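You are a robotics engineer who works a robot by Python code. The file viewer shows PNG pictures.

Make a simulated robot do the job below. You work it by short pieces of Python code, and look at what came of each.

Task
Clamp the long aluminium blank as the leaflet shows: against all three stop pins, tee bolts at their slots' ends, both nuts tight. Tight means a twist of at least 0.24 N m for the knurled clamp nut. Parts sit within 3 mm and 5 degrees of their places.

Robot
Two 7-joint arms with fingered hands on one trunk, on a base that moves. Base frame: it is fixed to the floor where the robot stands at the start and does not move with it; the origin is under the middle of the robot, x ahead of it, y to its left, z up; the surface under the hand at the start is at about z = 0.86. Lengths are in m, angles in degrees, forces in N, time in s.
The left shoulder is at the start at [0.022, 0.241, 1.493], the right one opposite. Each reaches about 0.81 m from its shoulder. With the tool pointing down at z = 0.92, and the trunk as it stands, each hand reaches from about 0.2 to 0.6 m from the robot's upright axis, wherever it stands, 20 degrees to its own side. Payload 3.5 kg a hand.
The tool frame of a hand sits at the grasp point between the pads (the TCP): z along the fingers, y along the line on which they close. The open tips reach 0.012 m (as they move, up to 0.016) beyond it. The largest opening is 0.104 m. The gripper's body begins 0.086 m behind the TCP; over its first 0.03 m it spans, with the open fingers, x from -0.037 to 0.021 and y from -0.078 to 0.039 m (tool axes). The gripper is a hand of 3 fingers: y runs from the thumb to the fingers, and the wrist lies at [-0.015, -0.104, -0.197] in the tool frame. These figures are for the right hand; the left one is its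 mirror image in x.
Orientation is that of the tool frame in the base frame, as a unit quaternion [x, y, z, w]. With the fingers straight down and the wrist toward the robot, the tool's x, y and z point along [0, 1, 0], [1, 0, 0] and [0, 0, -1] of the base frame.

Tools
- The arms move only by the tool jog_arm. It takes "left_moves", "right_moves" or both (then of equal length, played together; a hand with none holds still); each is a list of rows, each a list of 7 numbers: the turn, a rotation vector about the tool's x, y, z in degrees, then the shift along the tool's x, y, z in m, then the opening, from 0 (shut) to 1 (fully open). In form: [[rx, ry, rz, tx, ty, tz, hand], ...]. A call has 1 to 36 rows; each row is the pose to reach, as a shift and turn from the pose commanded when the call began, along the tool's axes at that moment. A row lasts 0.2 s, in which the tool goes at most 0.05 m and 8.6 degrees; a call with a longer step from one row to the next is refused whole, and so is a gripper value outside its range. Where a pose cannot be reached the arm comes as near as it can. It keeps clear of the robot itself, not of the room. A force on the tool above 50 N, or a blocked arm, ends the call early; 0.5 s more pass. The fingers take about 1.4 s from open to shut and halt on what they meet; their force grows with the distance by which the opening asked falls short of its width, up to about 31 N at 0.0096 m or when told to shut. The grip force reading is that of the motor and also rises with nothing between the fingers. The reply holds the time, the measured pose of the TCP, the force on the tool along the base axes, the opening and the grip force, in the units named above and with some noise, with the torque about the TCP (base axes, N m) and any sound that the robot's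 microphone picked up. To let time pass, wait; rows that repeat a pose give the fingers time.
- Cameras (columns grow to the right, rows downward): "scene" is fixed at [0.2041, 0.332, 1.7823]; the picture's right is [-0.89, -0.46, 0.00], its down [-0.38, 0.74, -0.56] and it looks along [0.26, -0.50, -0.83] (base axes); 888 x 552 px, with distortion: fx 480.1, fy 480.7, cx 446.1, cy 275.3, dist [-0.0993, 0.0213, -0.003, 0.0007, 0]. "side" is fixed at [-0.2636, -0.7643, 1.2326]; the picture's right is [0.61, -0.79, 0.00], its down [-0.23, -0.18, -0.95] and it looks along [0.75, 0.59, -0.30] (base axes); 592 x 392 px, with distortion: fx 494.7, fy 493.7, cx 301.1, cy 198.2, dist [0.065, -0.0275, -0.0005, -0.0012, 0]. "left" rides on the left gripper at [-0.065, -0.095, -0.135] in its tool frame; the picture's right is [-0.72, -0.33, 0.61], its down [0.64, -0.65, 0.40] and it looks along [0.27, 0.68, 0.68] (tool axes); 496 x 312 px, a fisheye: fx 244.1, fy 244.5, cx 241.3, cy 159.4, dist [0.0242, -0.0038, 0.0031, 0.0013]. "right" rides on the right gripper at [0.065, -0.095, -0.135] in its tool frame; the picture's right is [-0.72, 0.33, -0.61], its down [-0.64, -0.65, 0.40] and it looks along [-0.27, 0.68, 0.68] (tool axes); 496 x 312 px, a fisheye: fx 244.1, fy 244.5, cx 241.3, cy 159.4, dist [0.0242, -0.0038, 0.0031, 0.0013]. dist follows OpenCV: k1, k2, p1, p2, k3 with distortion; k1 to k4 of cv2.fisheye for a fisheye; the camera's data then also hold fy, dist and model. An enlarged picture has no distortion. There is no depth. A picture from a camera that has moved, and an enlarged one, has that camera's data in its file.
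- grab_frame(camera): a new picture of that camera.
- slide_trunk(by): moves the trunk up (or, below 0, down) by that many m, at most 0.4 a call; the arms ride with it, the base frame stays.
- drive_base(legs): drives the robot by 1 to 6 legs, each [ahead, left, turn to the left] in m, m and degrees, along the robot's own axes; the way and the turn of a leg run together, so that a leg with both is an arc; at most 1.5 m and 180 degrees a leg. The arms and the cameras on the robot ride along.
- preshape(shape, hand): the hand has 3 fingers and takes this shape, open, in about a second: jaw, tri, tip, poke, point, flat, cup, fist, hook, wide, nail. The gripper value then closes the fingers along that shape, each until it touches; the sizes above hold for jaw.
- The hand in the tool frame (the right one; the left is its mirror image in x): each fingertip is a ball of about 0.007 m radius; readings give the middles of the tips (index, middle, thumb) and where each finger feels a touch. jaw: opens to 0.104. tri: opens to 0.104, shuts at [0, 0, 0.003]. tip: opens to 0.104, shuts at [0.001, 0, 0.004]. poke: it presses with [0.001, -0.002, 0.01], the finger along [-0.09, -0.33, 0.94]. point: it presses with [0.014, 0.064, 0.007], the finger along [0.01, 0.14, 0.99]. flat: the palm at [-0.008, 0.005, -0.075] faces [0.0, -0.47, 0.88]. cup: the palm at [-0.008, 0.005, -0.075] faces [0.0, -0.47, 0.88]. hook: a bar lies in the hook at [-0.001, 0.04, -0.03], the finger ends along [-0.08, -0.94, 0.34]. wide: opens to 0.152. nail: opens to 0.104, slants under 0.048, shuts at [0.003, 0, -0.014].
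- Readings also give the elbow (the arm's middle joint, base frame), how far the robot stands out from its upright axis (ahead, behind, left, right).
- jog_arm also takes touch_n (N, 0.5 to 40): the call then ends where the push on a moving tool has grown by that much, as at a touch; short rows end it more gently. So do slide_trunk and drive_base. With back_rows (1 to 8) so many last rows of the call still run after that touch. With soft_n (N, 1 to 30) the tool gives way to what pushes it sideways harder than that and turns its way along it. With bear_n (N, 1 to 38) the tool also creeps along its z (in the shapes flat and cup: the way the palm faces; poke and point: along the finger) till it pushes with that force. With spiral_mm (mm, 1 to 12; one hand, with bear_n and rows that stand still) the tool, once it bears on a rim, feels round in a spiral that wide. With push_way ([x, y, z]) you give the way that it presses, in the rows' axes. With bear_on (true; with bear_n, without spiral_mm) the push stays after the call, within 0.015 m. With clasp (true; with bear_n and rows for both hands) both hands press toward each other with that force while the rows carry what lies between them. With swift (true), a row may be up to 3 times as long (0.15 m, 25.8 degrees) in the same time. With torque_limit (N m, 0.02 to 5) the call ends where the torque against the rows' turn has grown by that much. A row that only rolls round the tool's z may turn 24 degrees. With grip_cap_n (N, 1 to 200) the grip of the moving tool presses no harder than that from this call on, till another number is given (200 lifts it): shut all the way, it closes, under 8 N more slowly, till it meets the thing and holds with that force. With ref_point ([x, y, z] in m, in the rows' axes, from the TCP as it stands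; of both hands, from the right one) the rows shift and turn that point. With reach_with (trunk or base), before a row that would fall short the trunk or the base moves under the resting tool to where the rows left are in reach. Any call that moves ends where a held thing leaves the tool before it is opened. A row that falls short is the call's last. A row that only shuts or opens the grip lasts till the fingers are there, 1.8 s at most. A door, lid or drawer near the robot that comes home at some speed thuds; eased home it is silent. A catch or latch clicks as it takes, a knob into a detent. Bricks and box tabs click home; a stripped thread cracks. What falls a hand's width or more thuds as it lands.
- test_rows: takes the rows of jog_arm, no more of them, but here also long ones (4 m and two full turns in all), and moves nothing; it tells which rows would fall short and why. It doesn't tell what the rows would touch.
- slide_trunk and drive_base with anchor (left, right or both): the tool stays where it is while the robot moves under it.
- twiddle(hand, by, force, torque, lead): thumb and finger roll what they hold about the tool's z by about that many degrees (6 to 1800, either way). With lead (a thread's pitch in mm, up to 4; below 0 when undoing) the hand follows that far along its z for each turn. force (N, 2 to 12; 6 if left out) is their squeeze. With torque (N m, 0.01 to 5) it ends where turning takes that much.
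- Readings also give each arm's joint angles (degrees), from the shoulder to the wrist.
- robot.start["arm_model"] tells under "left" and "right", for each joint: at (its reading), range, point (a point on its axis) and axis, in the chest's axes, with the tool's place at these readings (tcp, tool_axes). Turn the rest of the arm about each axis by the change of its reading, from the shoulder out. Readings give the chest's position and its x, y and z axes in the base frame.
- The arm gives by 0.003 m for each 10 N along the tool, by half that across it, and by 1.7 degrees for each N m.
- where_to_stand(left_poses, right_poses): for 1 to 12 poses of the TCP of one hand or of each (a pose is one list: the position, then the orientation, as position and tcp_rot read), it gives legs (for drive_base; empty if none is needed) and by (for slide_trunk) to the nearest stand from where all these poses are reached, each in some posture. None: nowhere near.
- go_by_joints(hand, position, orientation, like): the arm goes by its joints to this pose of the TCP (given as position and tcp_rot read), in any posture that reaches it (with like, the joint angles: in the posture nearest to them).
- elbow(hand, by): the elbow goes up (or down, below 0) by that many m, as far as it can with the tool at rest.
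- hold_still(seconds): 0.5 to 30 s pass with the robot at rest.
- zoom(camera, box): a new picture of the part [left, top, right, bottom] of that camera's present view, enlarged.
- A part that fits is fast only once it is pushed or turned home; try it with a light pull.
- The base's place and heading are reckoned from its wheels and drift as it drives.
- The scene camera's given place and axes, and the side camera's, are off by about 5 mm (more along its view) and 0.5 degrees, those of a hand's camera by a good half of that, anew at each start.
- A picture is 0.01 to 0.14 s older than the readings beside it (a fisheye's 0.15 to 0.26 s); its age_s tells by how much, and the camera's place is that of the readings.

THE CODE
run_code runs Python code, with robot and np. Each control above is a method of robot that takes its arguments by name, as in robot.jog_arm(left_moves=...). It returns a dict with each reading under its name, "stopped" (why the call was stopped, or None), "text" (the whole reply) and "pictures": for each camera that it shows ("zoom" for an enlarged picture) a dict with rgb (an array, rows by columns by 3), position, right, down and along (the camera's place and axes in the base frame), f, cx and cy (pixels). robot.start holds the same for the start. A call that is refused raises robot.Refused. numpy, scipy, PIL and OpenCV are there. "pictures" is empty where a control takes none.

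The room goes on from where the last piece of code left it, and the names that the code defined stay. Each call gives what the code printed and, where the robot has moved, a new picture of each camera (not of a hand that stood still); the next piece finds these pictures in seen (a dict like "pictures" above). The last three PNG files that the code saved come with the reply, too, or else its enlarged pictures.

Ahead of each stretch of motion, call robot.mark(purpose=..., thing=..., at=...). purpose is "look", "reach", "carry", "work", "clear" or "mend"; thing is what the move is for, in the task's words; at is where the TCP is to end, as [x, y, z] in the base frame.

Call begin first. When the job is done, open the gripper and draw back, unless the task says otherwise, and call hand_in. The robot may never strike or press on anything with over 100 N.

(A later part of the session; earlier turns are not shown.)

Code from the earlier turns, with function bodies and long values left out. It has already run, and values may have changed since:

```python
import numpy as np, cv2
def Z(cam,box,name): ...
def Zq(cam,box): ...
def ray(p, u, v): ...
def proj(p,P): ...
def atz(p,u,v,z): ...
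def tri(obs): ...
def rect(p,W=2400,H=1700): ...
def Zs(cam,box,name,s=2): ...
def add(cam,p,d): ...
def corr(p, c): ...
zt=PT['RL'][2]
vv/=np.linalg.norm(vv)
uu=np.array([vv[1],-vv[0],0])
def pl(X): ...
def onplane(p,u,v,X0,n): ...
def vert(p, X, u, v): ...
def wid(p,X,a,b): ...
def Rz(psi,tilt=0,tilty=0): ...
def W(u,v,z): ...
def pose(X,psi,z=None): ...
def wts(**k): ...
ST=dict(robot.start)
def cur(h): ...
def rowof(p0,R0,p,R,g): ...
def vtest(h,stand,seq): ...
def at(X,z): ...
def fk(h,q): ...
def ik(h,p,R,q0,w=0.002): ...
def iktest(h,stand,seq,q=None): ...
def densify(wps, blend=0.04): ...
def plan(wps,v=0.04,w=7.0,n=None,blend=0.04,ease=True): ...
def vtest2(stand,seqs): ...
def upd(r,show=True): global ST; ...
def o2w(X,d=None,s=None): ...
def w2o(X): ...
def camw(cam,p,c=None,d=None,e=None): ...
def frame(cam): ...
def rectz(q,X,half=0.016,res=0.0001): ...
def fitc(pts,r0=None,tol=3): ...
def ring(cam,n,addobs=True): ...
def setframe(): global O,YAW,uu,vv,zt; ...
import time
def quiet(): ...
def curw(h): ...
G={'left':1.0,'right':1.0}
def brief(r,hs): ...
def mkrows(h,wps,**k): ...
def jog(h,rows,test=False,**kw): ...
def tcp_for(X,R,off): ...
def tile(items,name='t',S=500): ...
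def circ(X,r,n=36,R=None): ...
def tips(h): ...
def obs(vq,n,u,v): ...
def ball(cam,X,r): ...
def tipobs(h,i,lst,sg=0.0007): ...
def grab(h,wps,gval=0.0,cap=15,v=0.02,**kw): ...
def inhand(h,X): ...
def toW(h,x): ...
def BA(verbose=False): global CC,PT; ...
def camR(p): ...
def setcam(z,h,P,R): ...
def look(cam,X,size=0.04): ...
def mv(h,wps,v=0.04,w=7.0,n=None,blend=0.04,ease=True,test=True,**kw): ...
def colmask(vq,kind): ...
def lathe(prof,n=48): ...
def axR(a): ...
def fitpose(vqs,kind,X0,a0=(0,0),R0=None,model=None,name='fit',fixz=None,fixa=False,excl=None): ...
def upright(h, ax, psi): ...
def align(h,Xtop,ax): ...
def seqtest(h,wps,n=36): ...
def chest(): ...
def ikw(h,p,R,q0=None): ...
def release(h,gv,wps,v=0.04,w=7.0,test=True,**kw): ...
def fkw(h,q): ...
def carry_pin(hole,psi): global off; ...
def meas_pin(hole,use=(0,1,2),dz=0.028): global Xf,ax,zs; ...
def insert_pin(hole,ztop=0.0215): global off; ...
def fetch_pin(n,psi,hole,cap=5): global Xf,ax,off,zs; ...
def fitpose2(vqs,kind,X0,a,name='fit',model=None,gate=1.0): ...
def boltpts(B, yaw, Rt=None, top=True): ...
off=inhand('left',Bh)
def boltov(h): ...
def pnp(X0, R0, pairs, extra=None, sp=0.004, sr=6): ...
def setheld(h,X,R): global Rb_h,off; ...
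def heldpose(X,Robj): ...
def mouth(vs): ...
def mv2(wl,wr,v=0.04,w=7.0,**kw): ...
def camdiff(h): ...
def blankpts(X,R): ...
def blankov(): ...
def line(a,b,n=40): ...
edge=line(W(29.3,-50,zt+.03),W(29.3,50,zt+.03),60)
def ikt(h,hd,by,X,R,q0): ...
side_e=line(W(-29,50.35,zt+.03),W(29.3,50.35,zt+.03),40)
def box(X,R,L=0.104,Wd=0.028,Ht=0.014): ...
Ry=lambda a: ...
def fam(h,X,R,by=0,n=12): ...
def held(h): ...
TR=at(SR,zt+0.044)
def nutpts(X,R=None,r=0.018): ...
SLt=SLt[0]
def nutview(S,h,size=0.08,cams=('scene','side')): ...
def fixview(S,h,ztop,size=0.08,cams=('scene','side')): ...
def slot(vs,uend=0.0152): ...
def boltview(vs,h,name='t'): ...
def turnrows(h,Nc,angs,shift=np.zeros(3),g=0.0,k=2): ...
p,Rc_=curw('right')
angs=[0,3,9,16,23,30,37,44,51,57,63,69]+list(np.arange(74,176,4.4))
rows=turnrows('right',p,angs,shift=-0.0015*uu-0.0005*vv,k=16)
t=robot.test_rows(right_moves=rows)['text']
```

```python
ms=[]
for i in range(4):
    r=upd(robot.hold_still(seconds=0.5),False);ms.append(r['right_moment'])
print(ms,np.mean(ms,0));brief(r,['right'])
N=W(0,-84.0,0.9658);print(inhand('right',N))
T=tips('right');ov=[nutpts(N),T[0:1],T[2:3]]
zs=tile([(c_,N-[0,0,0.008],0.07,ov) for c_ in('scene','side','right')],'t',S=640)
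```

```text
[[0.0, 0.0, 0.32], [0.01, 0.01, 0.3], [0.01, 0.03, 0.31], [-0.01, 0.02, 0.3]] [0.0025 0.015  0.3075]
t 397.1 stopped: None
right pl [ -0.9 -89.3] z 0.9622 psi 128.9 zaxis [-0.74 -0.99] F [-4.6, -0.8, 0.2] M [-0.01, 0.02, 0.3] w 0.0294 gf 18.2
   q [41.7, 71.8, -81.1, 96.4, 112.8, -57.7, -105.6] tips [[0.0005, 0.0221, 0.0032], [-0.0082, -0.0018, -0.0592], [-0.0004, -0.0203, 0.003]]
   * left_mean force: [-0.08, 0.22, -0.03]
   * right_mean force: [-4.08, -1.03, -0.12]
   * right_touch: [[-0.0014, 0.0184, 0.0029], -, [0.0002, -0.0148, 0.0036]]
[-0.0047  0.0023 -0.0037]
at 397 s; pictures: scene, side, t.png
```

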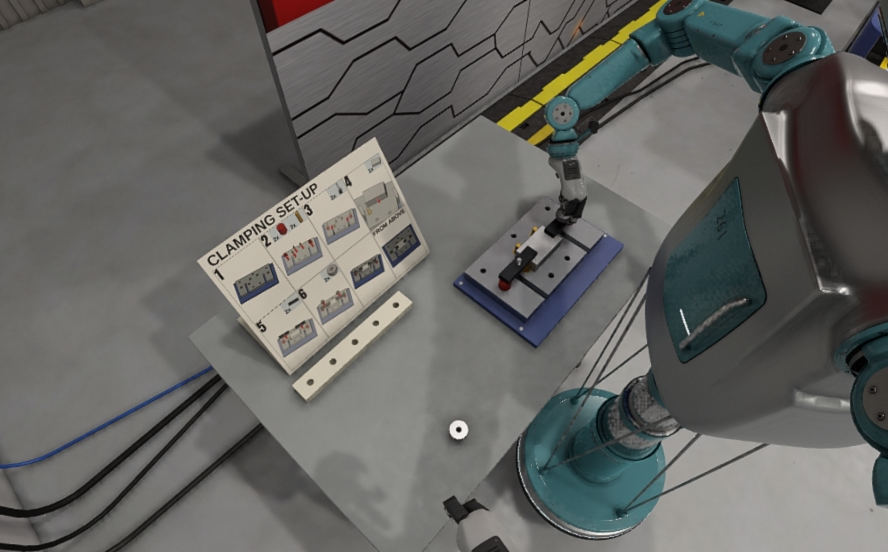

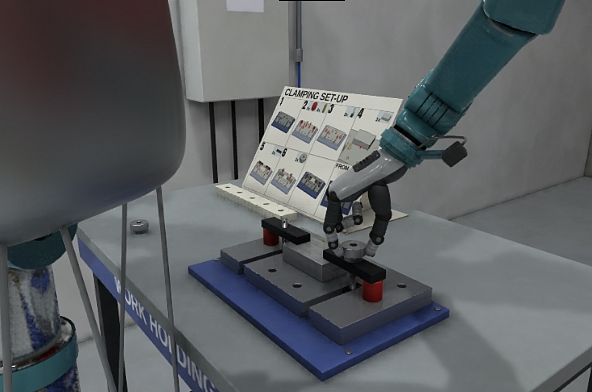

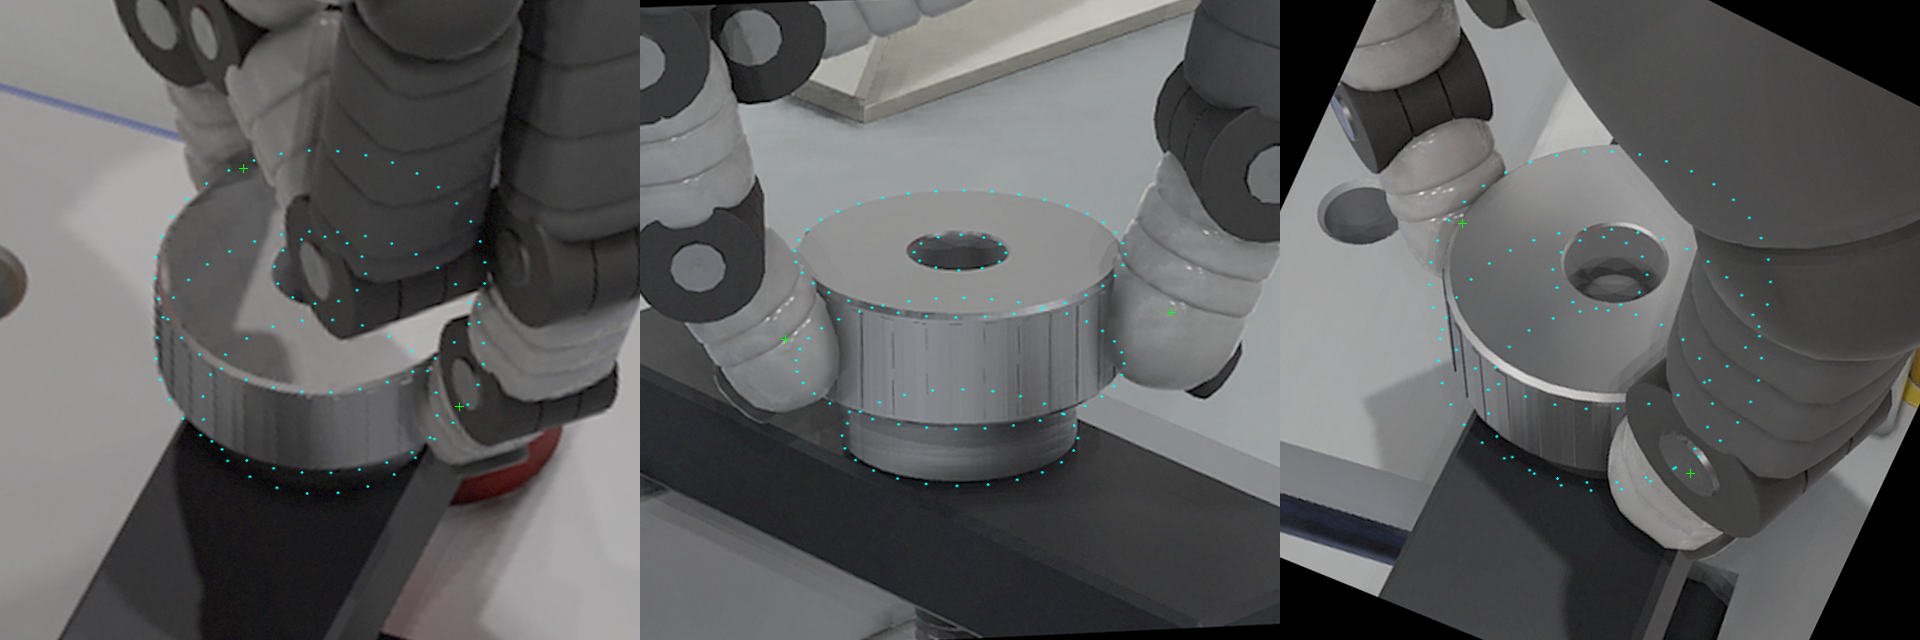

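```python
p,Rc_=curw('right')
Pk=W(25,-215,1.04);Rk=Rz(85)
robot.mark(purpose='clear',thing='first knurled clamp nut',at=w2o(Pk).tolist())
rows=[[0,0,0,0,0,0,0.55]]+[rowof(p,Rc_,*a) for a in plan([(p,Rc_,0.55),(p+[0,0,0.04],Rc_,0.6,0.015),(Pk,Rk,0.6)],v=0.035)]
r=jog('right',rows,True);time.sleep(0.5)
GAM=0.6
ov=[box(W(0,-84.1,zt+0.0432),Ry(YAW+90),L=0.102,Ht=0.0132),nutpts(W(0,-84.1,0.9658))]
zs=tile([('scene',TR,0.14,ov),('side',TR,0.14,ov)],'t2',S=700)
zs=tile([('scene',W(30,-32,zt+0.028),0.04,[edge]),('scene',W(30,32,zt+0.028),0.04,[edge]),('scene',W(-8,51,zt+0.028),0.04,[side_e])],'t',S=560)
pL,RL_=curw('left');print(pl(pL),pL)
for psi in(0,15):
    R=Rz(psi);Pn=at(PT['nutB'],0.905)
    print(psi,seqtest('left',[(at(Pn,0.95),R),(Pn,R),(at(Pn,0.88),R),(at(Pn,0.95),R),(at(SLt,0.99),R),(at(SLt,0.963),R),(at(SLt,0.963),Rz(psi-90))]),ikw('left',Pn,R)[0].round(0),ikw('left',at(SLt,0.963),R)[0].round(0),ikw('left',at(SLt,0.963),Rz(psi-90))[0].round(0))
```

```text
t 401.4 stopped: None
right pl [  25.3 -214.5] z 1.0385 psi 84.7 zaxis [0.12 0.11] F [-0.6, 1.3, 0.1] M [0.03, -0.01, 0.0] w 0.0601 gf 0.0
   q [37.6, 103.0, -86.8, 104.8, 149.3, -38.1, -112.6] tips [[-0.0006, 0.0384, 0.0036], [-0.0084, -0.0034, -0.0476], [0.0003, -0.0386, 0.0027]]
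   * right joints allow a turn about the tool's z of: [80.0, -140.0]
[-292.1041  568.4054  215.9271] [0.1735 0.2818 1.1163]
0 every row is in reach [  79.   26. -147.   91.  164.   36.  -42.] [ 36. -18. -81.  64.  -2. -71.  67.] [ 52. -20. -78.  37.  82. -55. -65.]
15 left hand would fall short: row 21, 22 (row 21: the arm would meet the robot's body; short by 0.01 m and 0.0 degrees; another posture of the arm reaches the last pose; with reach_with the robot looks for a place from which the row [  -1.   -7.   -7.   93.  164.   55. -172.] [  29.  -23.  -73.   60.  164.   76. -106.] [ 49. -13. -80.  52.  68. -48. -38.]
at 401 s; pictures: scene, right, side, t2.png, t.png
```

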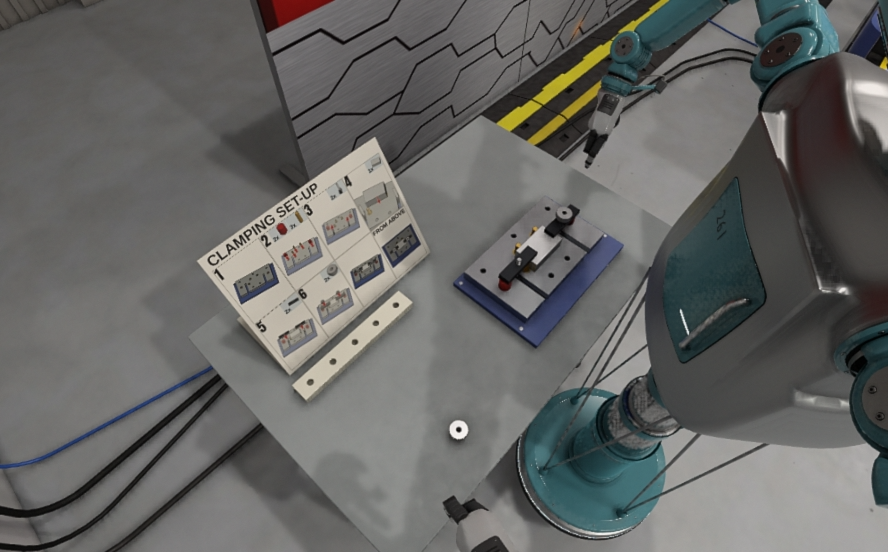

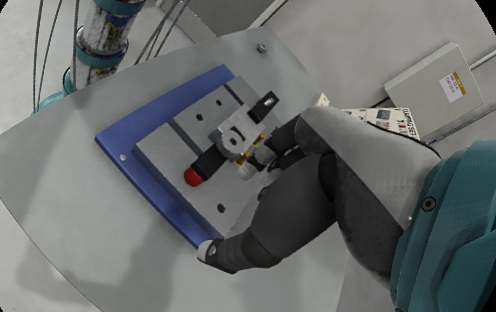

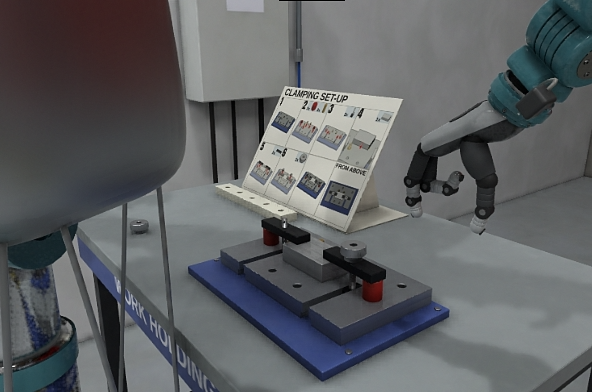

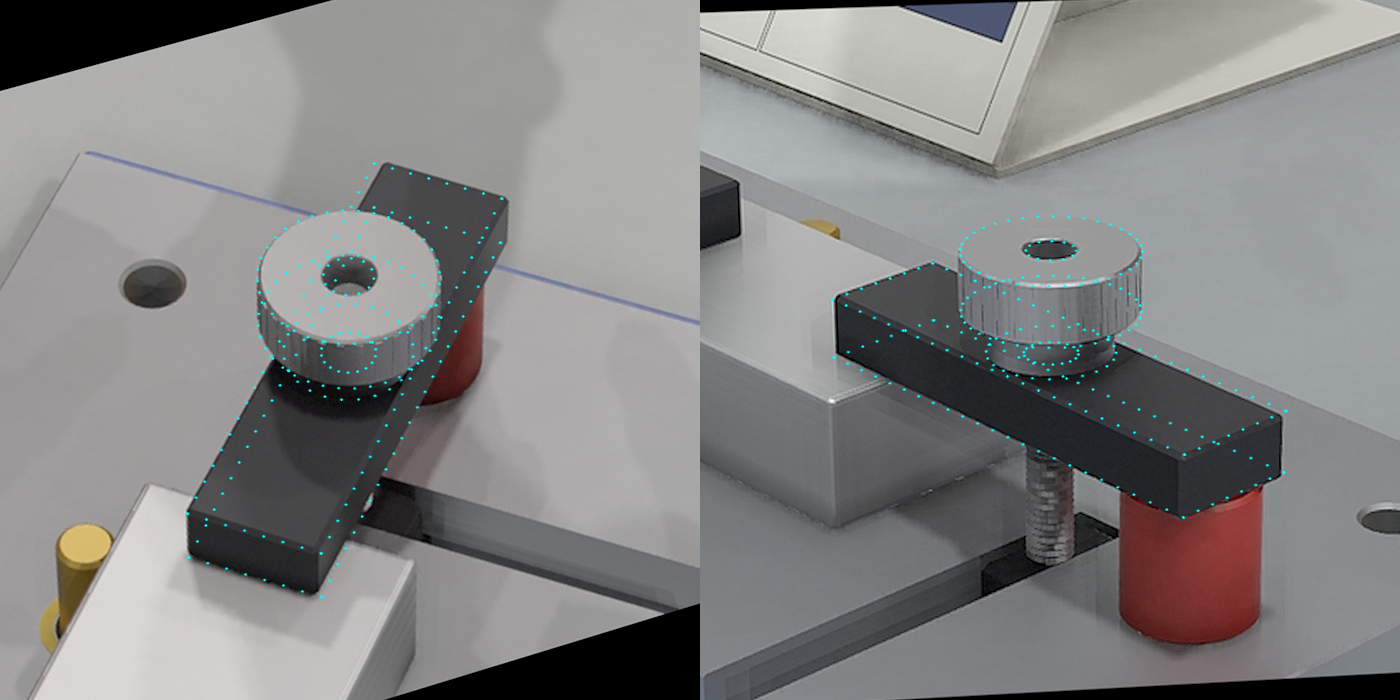

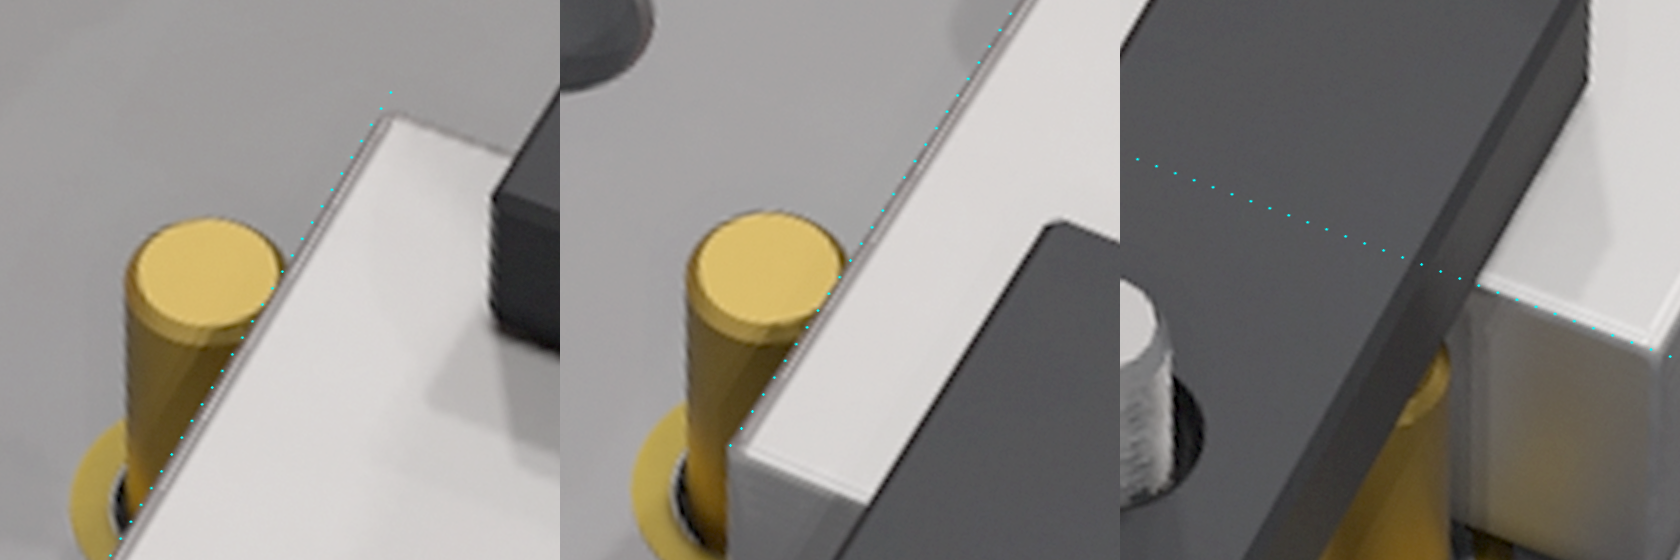

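```python
def ltest(psi,end,dv=0,du=0):
    R=Rz(psi);Pn=at(PT['nutB'],0.905);S=SLt+dv*vv+du*uu
    return seqtest('left',[(at(Pn,0.95),R),(at(Pn,0.88),R),(at(Pn,0.95),R),(at(S,0.99),R),(at(S,0.963),R),(at(S,0.963),Rz(end))])[:170]
for a in[(-15,-95,0),(-15,-95,-0.02),(-25,-105,0),(-25,-100,-0.03),(-5,-85,-0.015),(-25,-115,0)]:
    print(a,ltest(*a))
q=np.array(ST['left_joint angles'],float)
pL,RL_=curw('left')
for X,R,g in plan([(pL,RL_,0),(at(PT['nutB'],0.95),Rz(-20),0),(at(PT['nutB'],0.88),Rz(-20),0),(at(PT['nutB'],0.95),Rz(-20),0),(at(SLt,0.99),Rz(-20),0),(at(SLt,0.963),Rz(-20),0),(at(SLt,0.963),Rz(-95),0)],n=14,ease=False,blend=0.005):
    q,e,el=ikw('left',X,R,q);print(pl(X).round(0),q.round(0),round(e,1),pl(el).round(0))
```

```text
(-15, -95, 0) every row is in reach
(-15, -95, -0.02) left hand would fall short: row 36 (row 36: the arm would meet the robot's body; short by 0.0 m and 6.0 degrees; the last pose is in reach with the trunk moved by -0.1 m;
(-25, -105, 0) left hand would fall short: row 35, 36 (row 35: the arm would meet the robot's body; short by 0.0 m and 6.0 degrees; the last pose is in reach with the trunk moved by -0.
(-25, -100, -0.03) left hand would fall short: row 34, 35, 36 (row 34: the arm would meet the robot's body; short by 0.0 m and 3.0 degrees; the last pose is in reach with the trunk moved by
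(-5, -85, -0.015) every row is in reach
(-25, -115, 0) left hand would fall short: row 33, 34, 35, 36 (row 33: the arm would meet the robot's body; short by 0.0 m and 3.0 degrees; the last pose is in reach with the trunk move
[-241.  522.  163.] [ 22.  70. -40. 112.  76. -45. -18.] 0.0 [-612.  536.  416.]
[-189.  475.  110.] [ 23.  55. -45. 108.  56. -48.  -4.] 0.0 [-566.  515.  350.]
[-137.  428.   57.] [ 24.  40. -49.  99.  40. -48.   4.] 0.0 [-515.  477.  298.]
[-130.  422.  -10.] [ 22.  33. -52.  84.  38. -39.   0.] 0.0 [-497.  452.  278.]
[-119.  394.   53.] [ 24.  34. -51.  98.  33. -51.  10.] 0.0 [-496.  461.  285.]
[-88. 313.  62.] [ 26.  24. -57. 100.  22. -58.  20.] 0.0 [-456.  428.  267.]
[-57. 232.  72.] [ 31.  13. -66.  96.  14. -63.  31.] 0.0 [-404.  393.  264.]
[-26. 151.  82.] [ 37.   1. -76.  87.  12. -66.  42.] 0.0 [-346.  352.  279.]
[-0. 83. 73.] [ 41. -12. -83.  71.  11. -62.  49.] 0.0 [-306.  298.  299.]
[-0. 83. 64.] [ 44. -10. -84.  69.  22. -53.  34.] 0.0 [-302.  314.  306.]
[-0. 83. 63.] [ 47.  -9. -84.  66.  38. -46.  11.] 0.0 [-295.  323.  315.]
[-0. 83. 63.] [ 49. -10. -83.  59.  57. -45. -17.] 0.0 [-285.  320.  325.]
[-0. 83. 63.] [ 51. -14. -81.  48.  74. -49. -46.] 0.0 [-272.  304.  338.]
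[-0. 83. 63.] [ 57. -23. -90.  29. 100. -54. -75.] 0.3 [-249.  269.  369.]
at 401 s; pictures: scene, side
```

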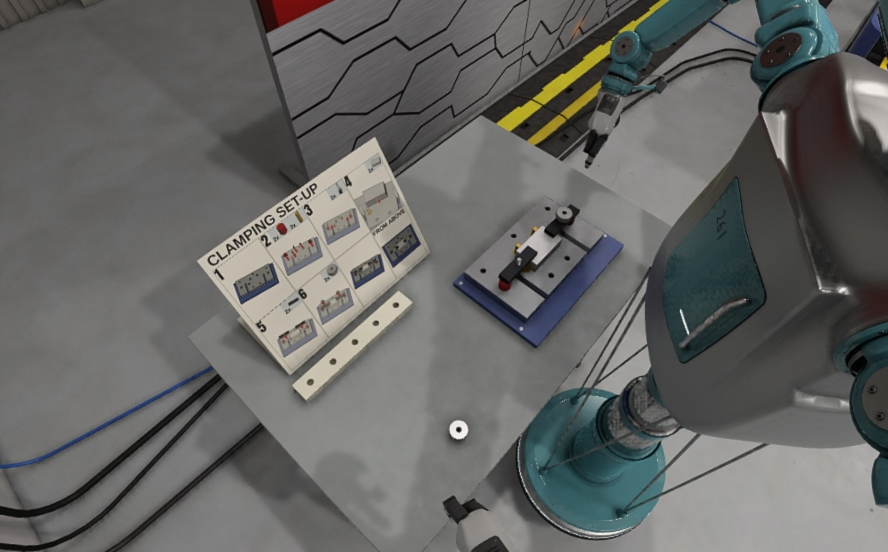

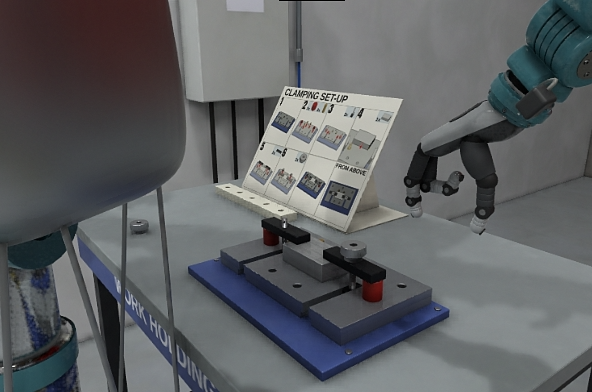

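```python
R=Rz(-8);Pn=at(PT['nutB'],0.905)
robot.mark(purpose='reach',thing='second knurled clamp nut',at=w2o(at(Pn,0.880)).tolist())
r=upd(robot.preshape(shape='tip',hand='left'),False);G['left']=1.0
r=mv('left',[(at(Pn,0.945),R,0.8,0.035),(Pn,R,0.7)],v=0.04)
GAM=0.75
T=tips('left');ov=[nutpts(PT['nutB']),T[0:1],T[2:3]]
print(inhand('left',PT['nutB']))
zs=tile([('scene',PT['nutB'],0.09,ov),('side',PT['nutB'],0.09,ov),('left',PT['nutB'],0.07,ov)],'t',S=600)
```

```text
rows 11
t 405.4 stopped: None
left pl [-129.1  420.6] z 0.9048 psi -7.9 zaxis [0.09 0.08] F [0.1, -0.1, -1.3] M [0.01, -0.02, 0.0] w 0.0712 gf 0.1
   q [18.0, 31.2, -47.1, 90.8, 22.3, -45.4, 19.1] tips [[0.0006, 0.0417, 0.0039], [0.0088, -0.0039, -0.0481], [0.0, -0.0419, 0.0036]]
   * left joints allow a turn about the tool's z of: [110.0, -80.0]
[ 0.001  -0.0006  0.0224]
at 405 s; pictures: scene, left, side, t.png
```

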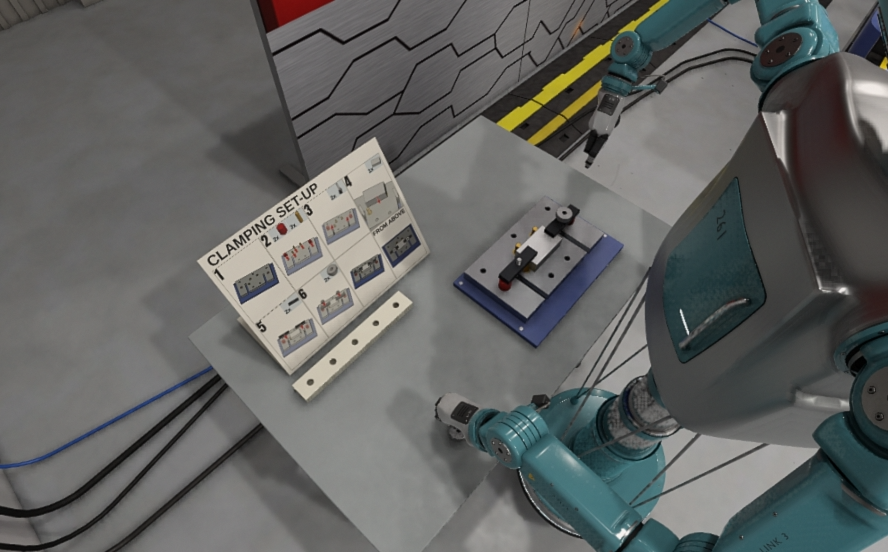

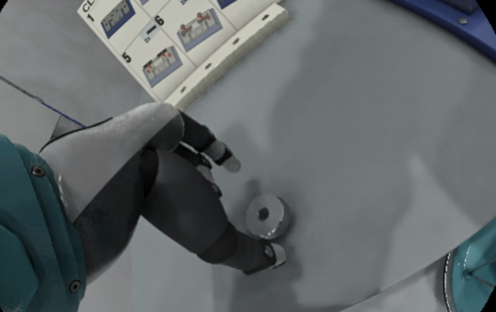

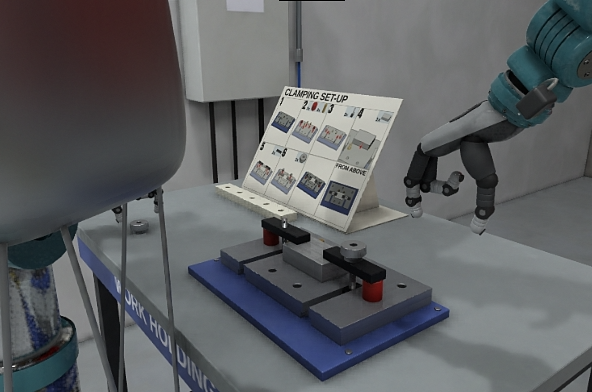

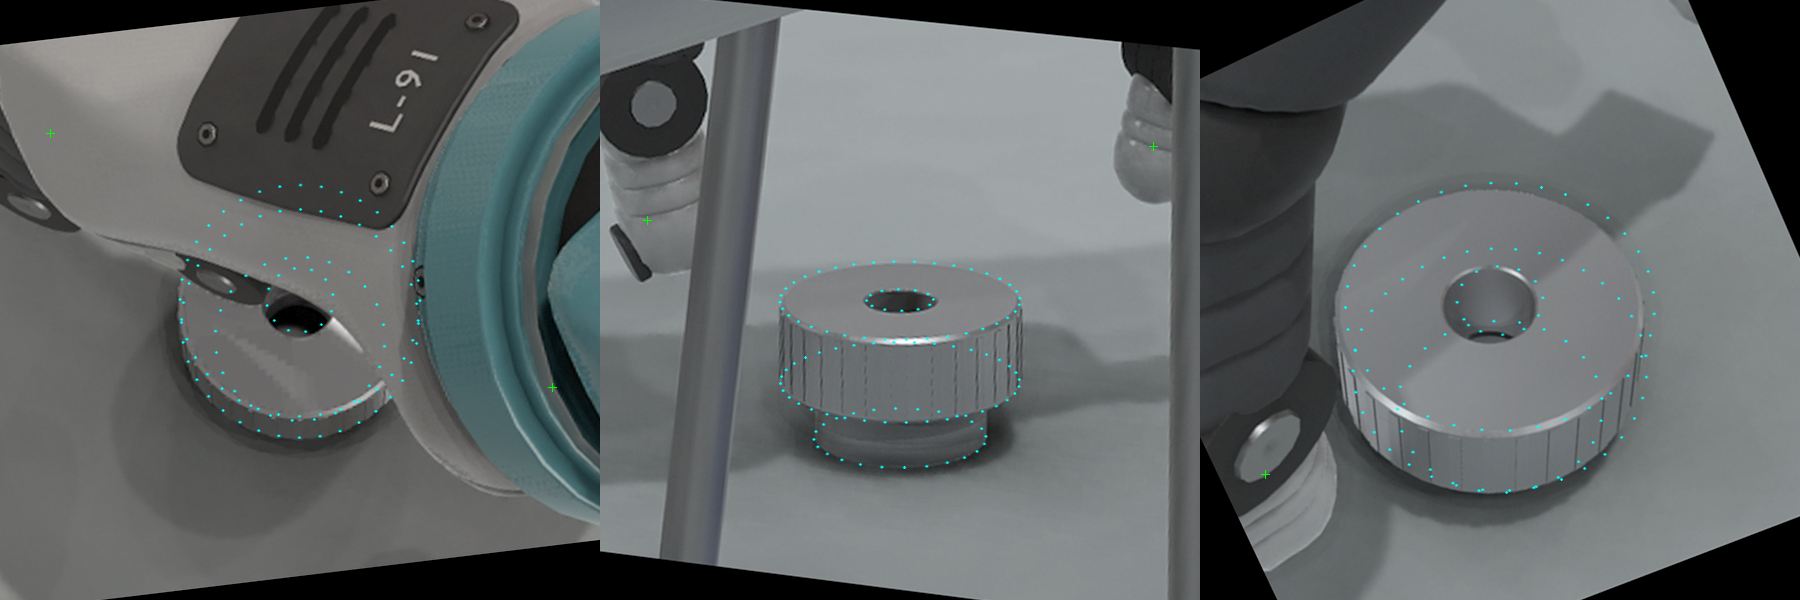

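```python
rows=[[0,0,0,0.0005,-0.0004,0.005,0.64],[0,0,0,0.001,-0.0008,0.012,0.58],[0,0,0,0.0015,-0.001,0.019,0.52],[0,0,0,0.0015,-0.001,0.0238,0.48],[0,0,0,0.0015,-0.001,0.0255,0.46],[0,0,0,0.0015,-0.001,0.0255,0.0],[0,0,0,0.0015,-0.001,0.0255,0.0]]
r=jog('left',rows,grip_cap_n=7);time.sleep(0.4)
T=tips('left');ov=[nutpts(PT['nutB']),T[0:1],T[2:3]]
print(inhand('left',PT['nutB']))
zs=tile([('scene',PT['nutB'],0.09,ov),('side',PT['nutB'],0.09,ov),('left',PT['nutB'],0.07,ov)],'t',S=600)
```

```text
t 408.3 stopped: None
left pl [-129.9  422.9] z 0.8795 psi -7.9 zaxis [ 0.16 -0.01] F [0.3, -0.2, -0.2] M [-0.03, 0.01, 0.0] w 0.0299 gf 6.7
   q [17.8, 29.5, -47.8, 85.1, 22.1, -40.8, 17.7] tips [[-0.0003, 0.019, 0.0037], [0.0083, -0.0026, -0.0541], [-0.0004, -0.0253, 0.0024]]
   * left_mean force: [-0.03, 0.02, -0.11]
   * left_touch: [[0.0002, 0.0153, 0.0038], -, [0.0007, -0.0194, 0.0034]]
   * right_mean force: [0.19, 0.06, -0.08]
   * left joints allow a turn about the tool's z of: [90.0, -70.0]
[-0.0013  0.     -0.0029]
at 408 s; pictures: scene, left, side, t.png
```

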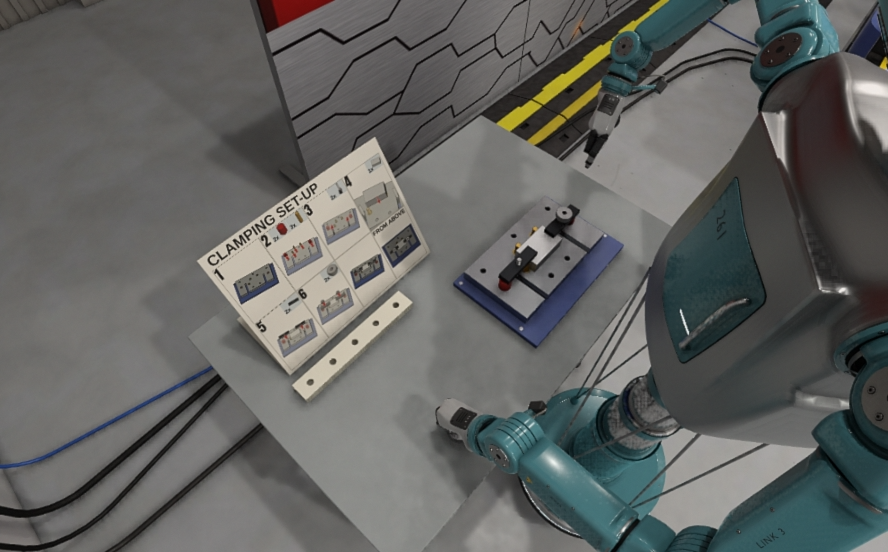

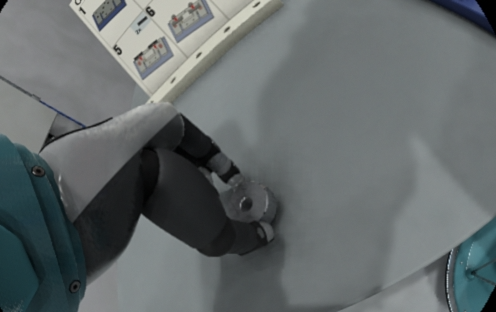

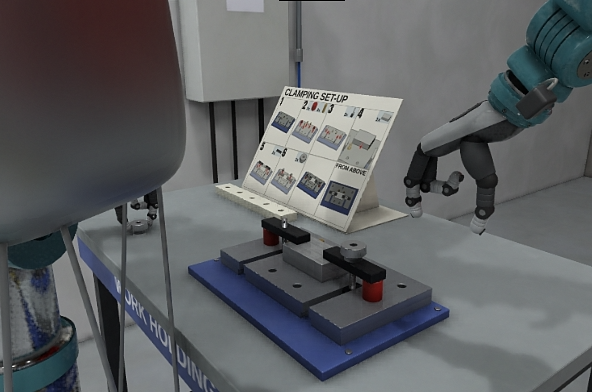

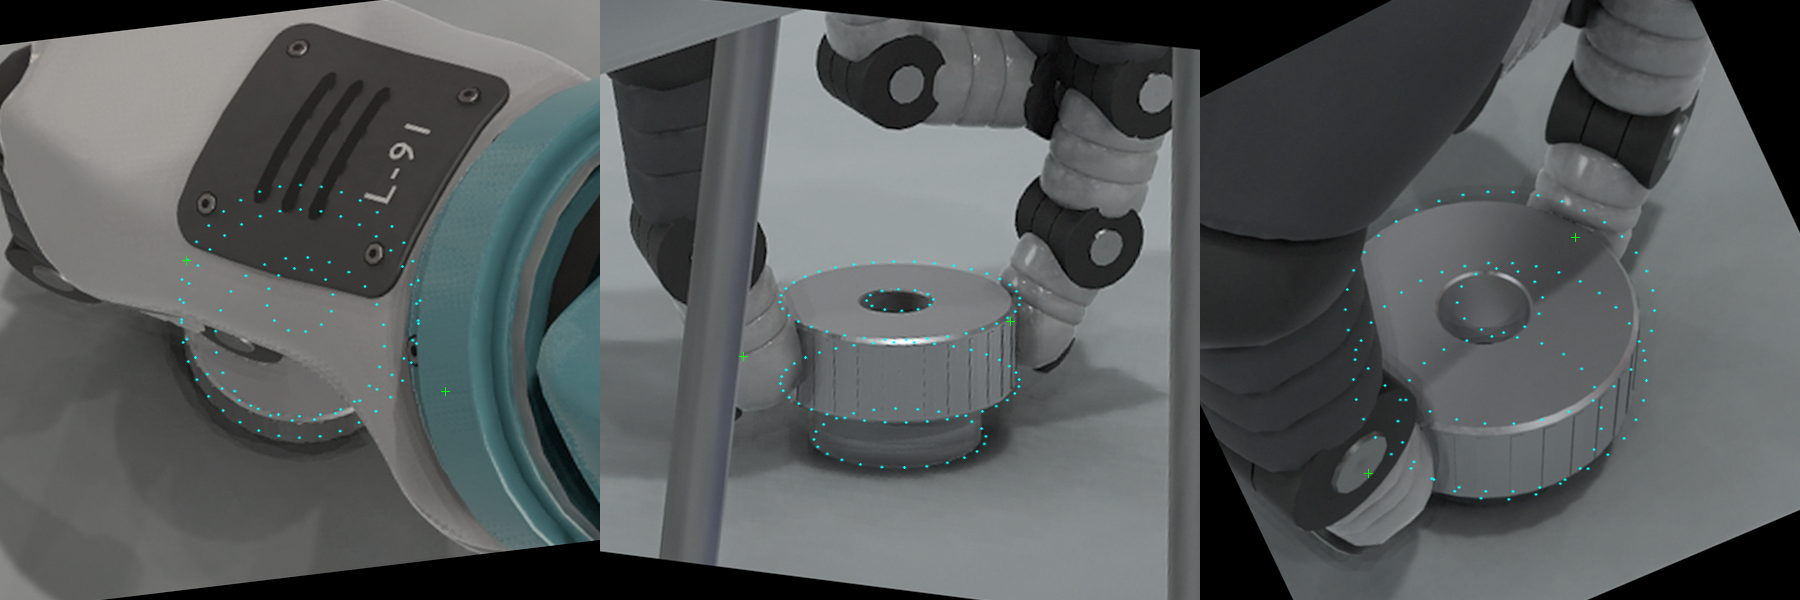

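```python
p,Rc_=curw('left')
setheld('left',p+Rc_.apply([-0.0003,-0.002,-0.0029]),Ry(0))
R=Rz(-8);P=at(SLt,0.9587+0.022+0.004)-R.apply(off)
robot.mark(purpose='carry',thing='second knurled clamp nut',at=w2o(P).tolist())
rows=[rowof(p,Rc_,p+[0,0,z],Rc_,0.0) for z in (0.003,0.009)]
pl_=plan([(p+[0,0,0.009],Rc_,0.0),(at(p,0.925),Rc_,0.0,0.025),(W(-45,200,0.995),R,0.0,0.05),(P+[0,0,0.008]+0.02*vv-0.005*uu,R,0.0,0.015),(P,R,0.0)],v=0.03,w=5)
rows+=[rowof(p,Rc_,*a) for a in pl_];print(len(rows))
r=jog('left',rows,True);time.sleep(0.9)
Xh,Rh=held('left');print(pl(Xh))
ov=[nutpts(at(SLt,Xh[2])),circ(SLt,0.004,16)]
C=at(SLt,Xh[2]-0.015)
zs=tile([(c_,C,0.08,ov) for c_ in('scene','side','left','right')],'t',S=480)
```

```text
18
t 413.0 stopped: None
left pl [ 1.2 83.5] z 0.9816 psi -7.9 zaxis [0.09 0.08] F [0.2, -0.3, -1.8] M [0.03, 0.01, -0.02] w 0.0269 gf 7.3
   q [43.9, -14.3, -87.5, 70.6, 8.8, -69.9, 65.3] tips [[-0.0013, 0.0198, 0.004], [0.0088, -0.0019, -0.0592], [0.0009, -0.0258, 0.0024]]
   * left_touch: [[-0.0007, 0.0156, 0.0044], -, [0.0012, -0.0193, 0.0032]]
   * left joints allow a turn about the tool's z of: [90.0, 0.0]
[-0.7818 83.0042 84.1241]
at 413 s; pictures: scene, left, side, t.png
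```

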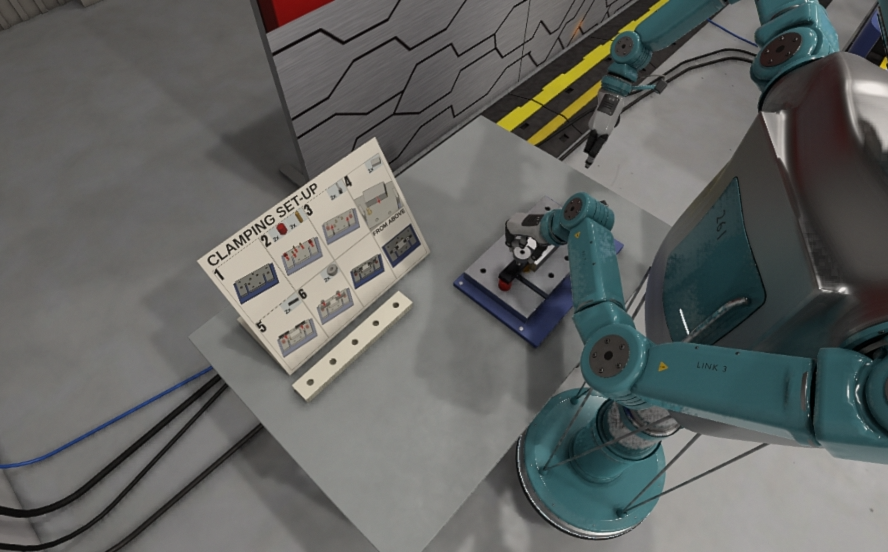

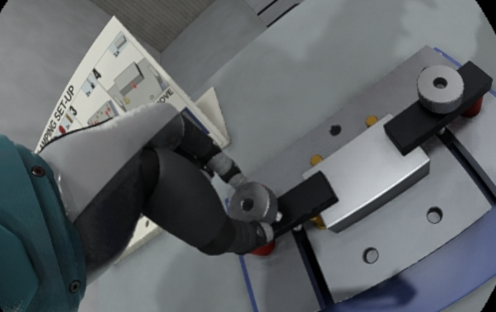

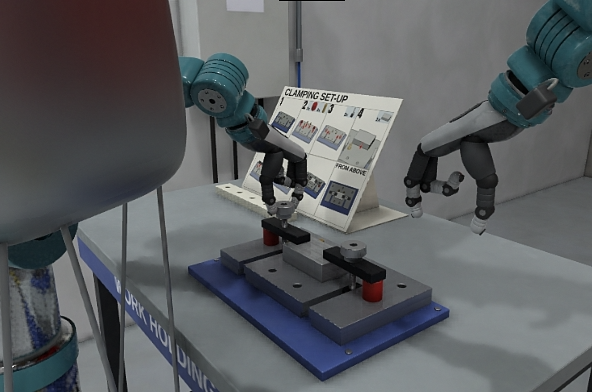

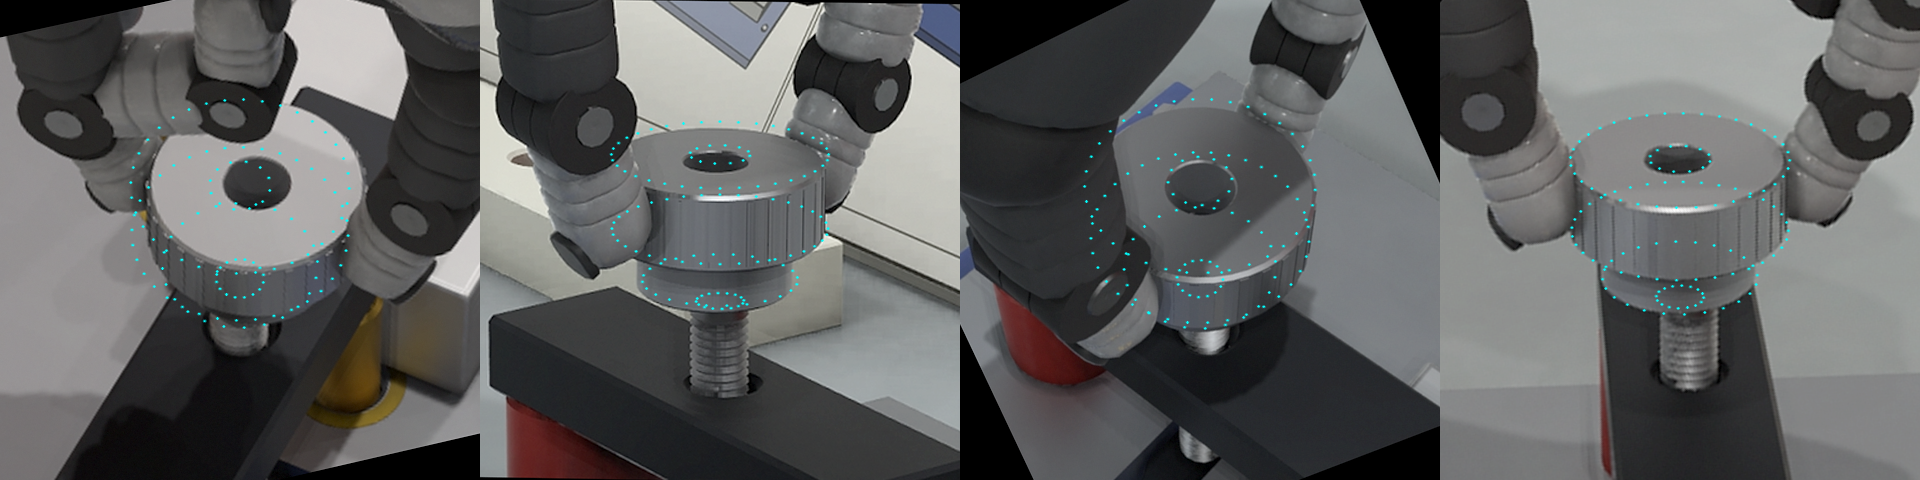

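```python
p,Rc_=curw('left')
c=0.0023*uu+0.0019*vv
rows=[rowof(p,Rc_,p+c*k-[0,0,z],Rc_,0.0) for k,z in[(0.55,0.0003),(1,0.001),(1,0.002),(1,0.0032),(1,0.0045),(1,0.006),(1,0.008),(1,0.010),(1,0.0115)]+[(1,z) for z in np.arange(0.0125,0.018,0.001)]]
r=jog('left',rows,touch_n=3);time.sleep(0.6)
Xh,Rh=held('left');print(pl(Xh),Xh)
ov=[nutpts(at(SLt,0.9714))]
C=at(SLt,0.956)
zs=tile([(c_,C,0.08,ov) for c_ in('scene','side','left','right')],'t',S=480)
```

```text
t 416.3 stopped: stopped in row 14 (left hand): the force on the tool changed by as much as was asked; the commanded pose now lies on the row's line, as far along as the tool got
left pl [ 3.2 85.1] z 0.9703 psi -7.9 zaxis [ 0.16 -0.01] F [-0.6, -0.4, 0.8] M [0.02, -0.01, -0.01] w 0.0275 gf 7.1
   q [43.1, -14.8, -87.6, 67.4, 8.1, -67.1, 65.1] tips [[-0.0013, 0.0198, 0.004], [0.0088, -0.0019, -0.0592], [0.0003, -0.0258, 0.0027]]
   * left_touch: [[-0.0005, 0.0149, 0.0037], -, [0.0001, -0.0197, 0.0024]]
   * left joints allow a turn about the tool's z of: [80.0, 0.0]
   * stopped in row 14 (left hand): the force on the tool changed by as much as was asked; the commanded pose now lies on the row's line, as far along as the tool got
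[ 1.2772 84.5888 72.8214] [ 0.3328 -0.2611  0.9732]
at 416 s; pictures: scene, left, side, t.png
```

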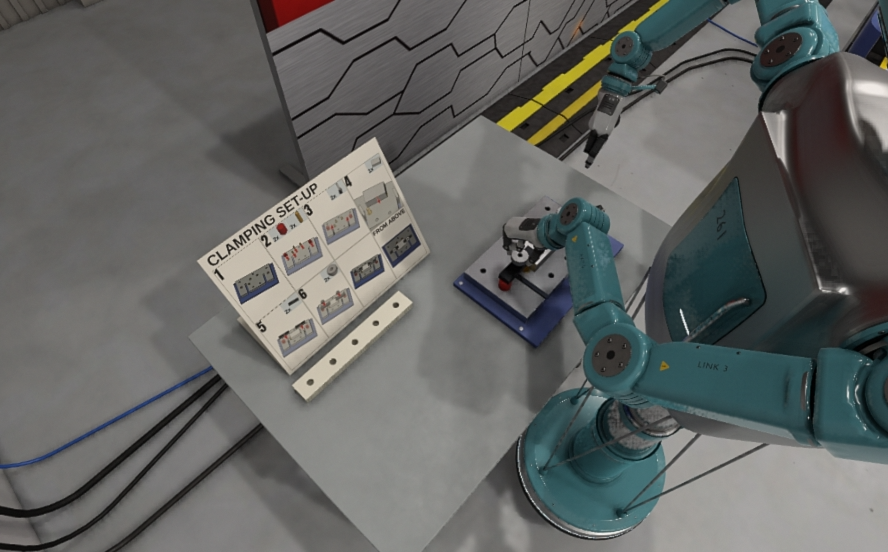

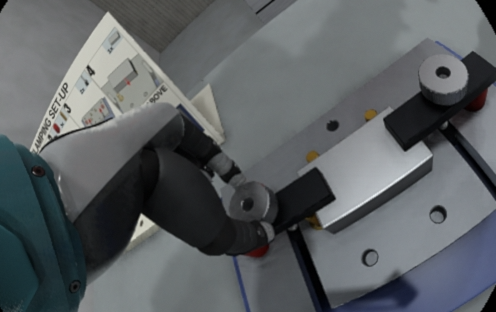

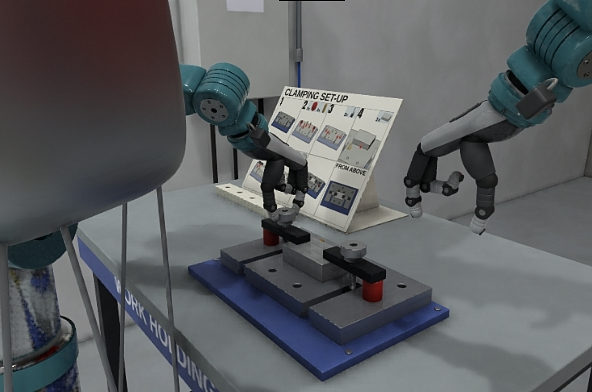

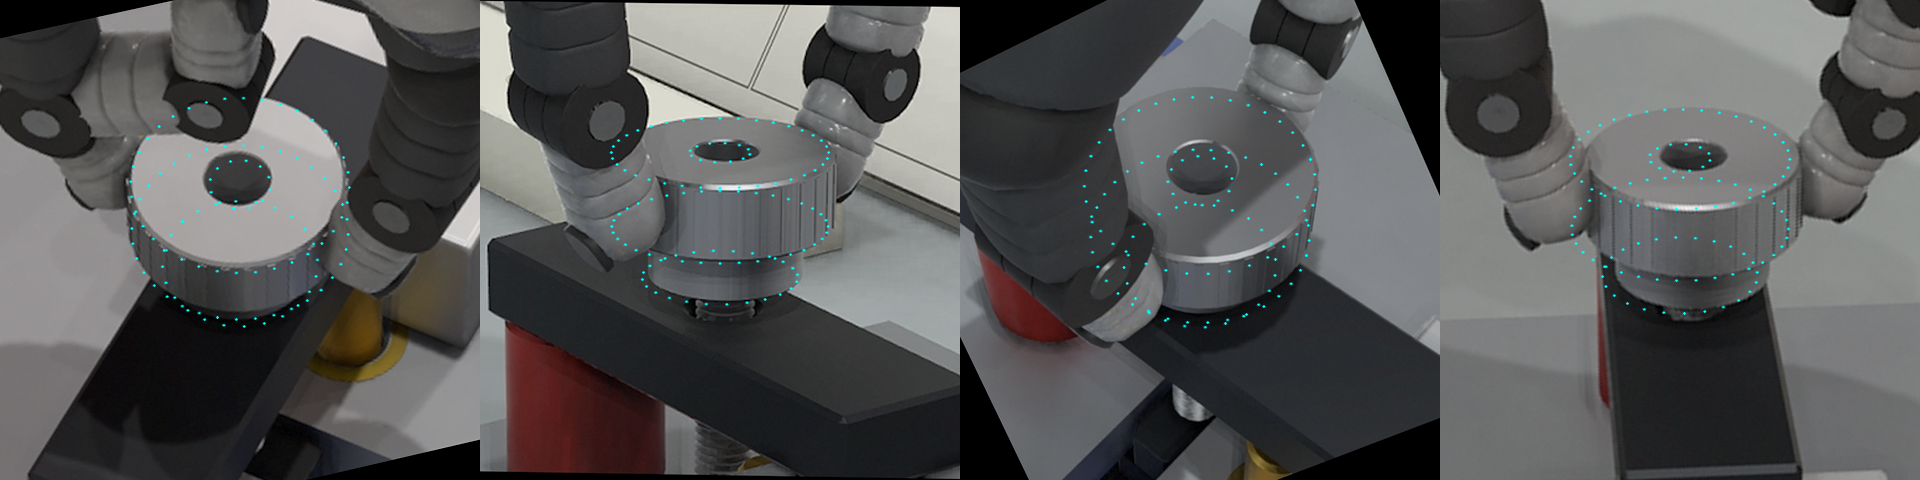

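```python
robot.mark(purpose='work',thing='second knurled clamp nut',at=w2o(at(SLt,0.963)).tolist())
r=upd(robot.twiddle(hand='left',by=1000,force=6,lead=1.5),False);brief(r,['left'])
time.sleep(0.3)
ov=[nutpts(W(0,84.05,0.9658))]
C=at(SLt,0.953)
zs=tile([(c_,C,0.08,ov) for c_ in('scene','side','left','right')],'t',S=480)
GAM=0.6;zs2=boltview(84.05,'left','t2');GAM=0.75
```

```text
t 473.6 stopped: None
left pl [ 2.5 85.5] z 0.9653 psi -7.9 zaxis [ 0.16 -0.01] F [0.1, -0.2, 0.0] M [0.0, -0.01, -0.01] w 0.0387 gf 0.0
   q [42.8, -15.0, -87.8, 66.5, 7.8, -66.3, 65.1] tips [[-0.0012, 0.0246, 0.0041], [0.008, -0.0026, -0.0506], [0.0002, -0.0313, 0.0028]]
   * fingers rolled: 997.0
   * strokes: 29
at 474 s; pictures: scene, left, side, t.png, t2.png
```

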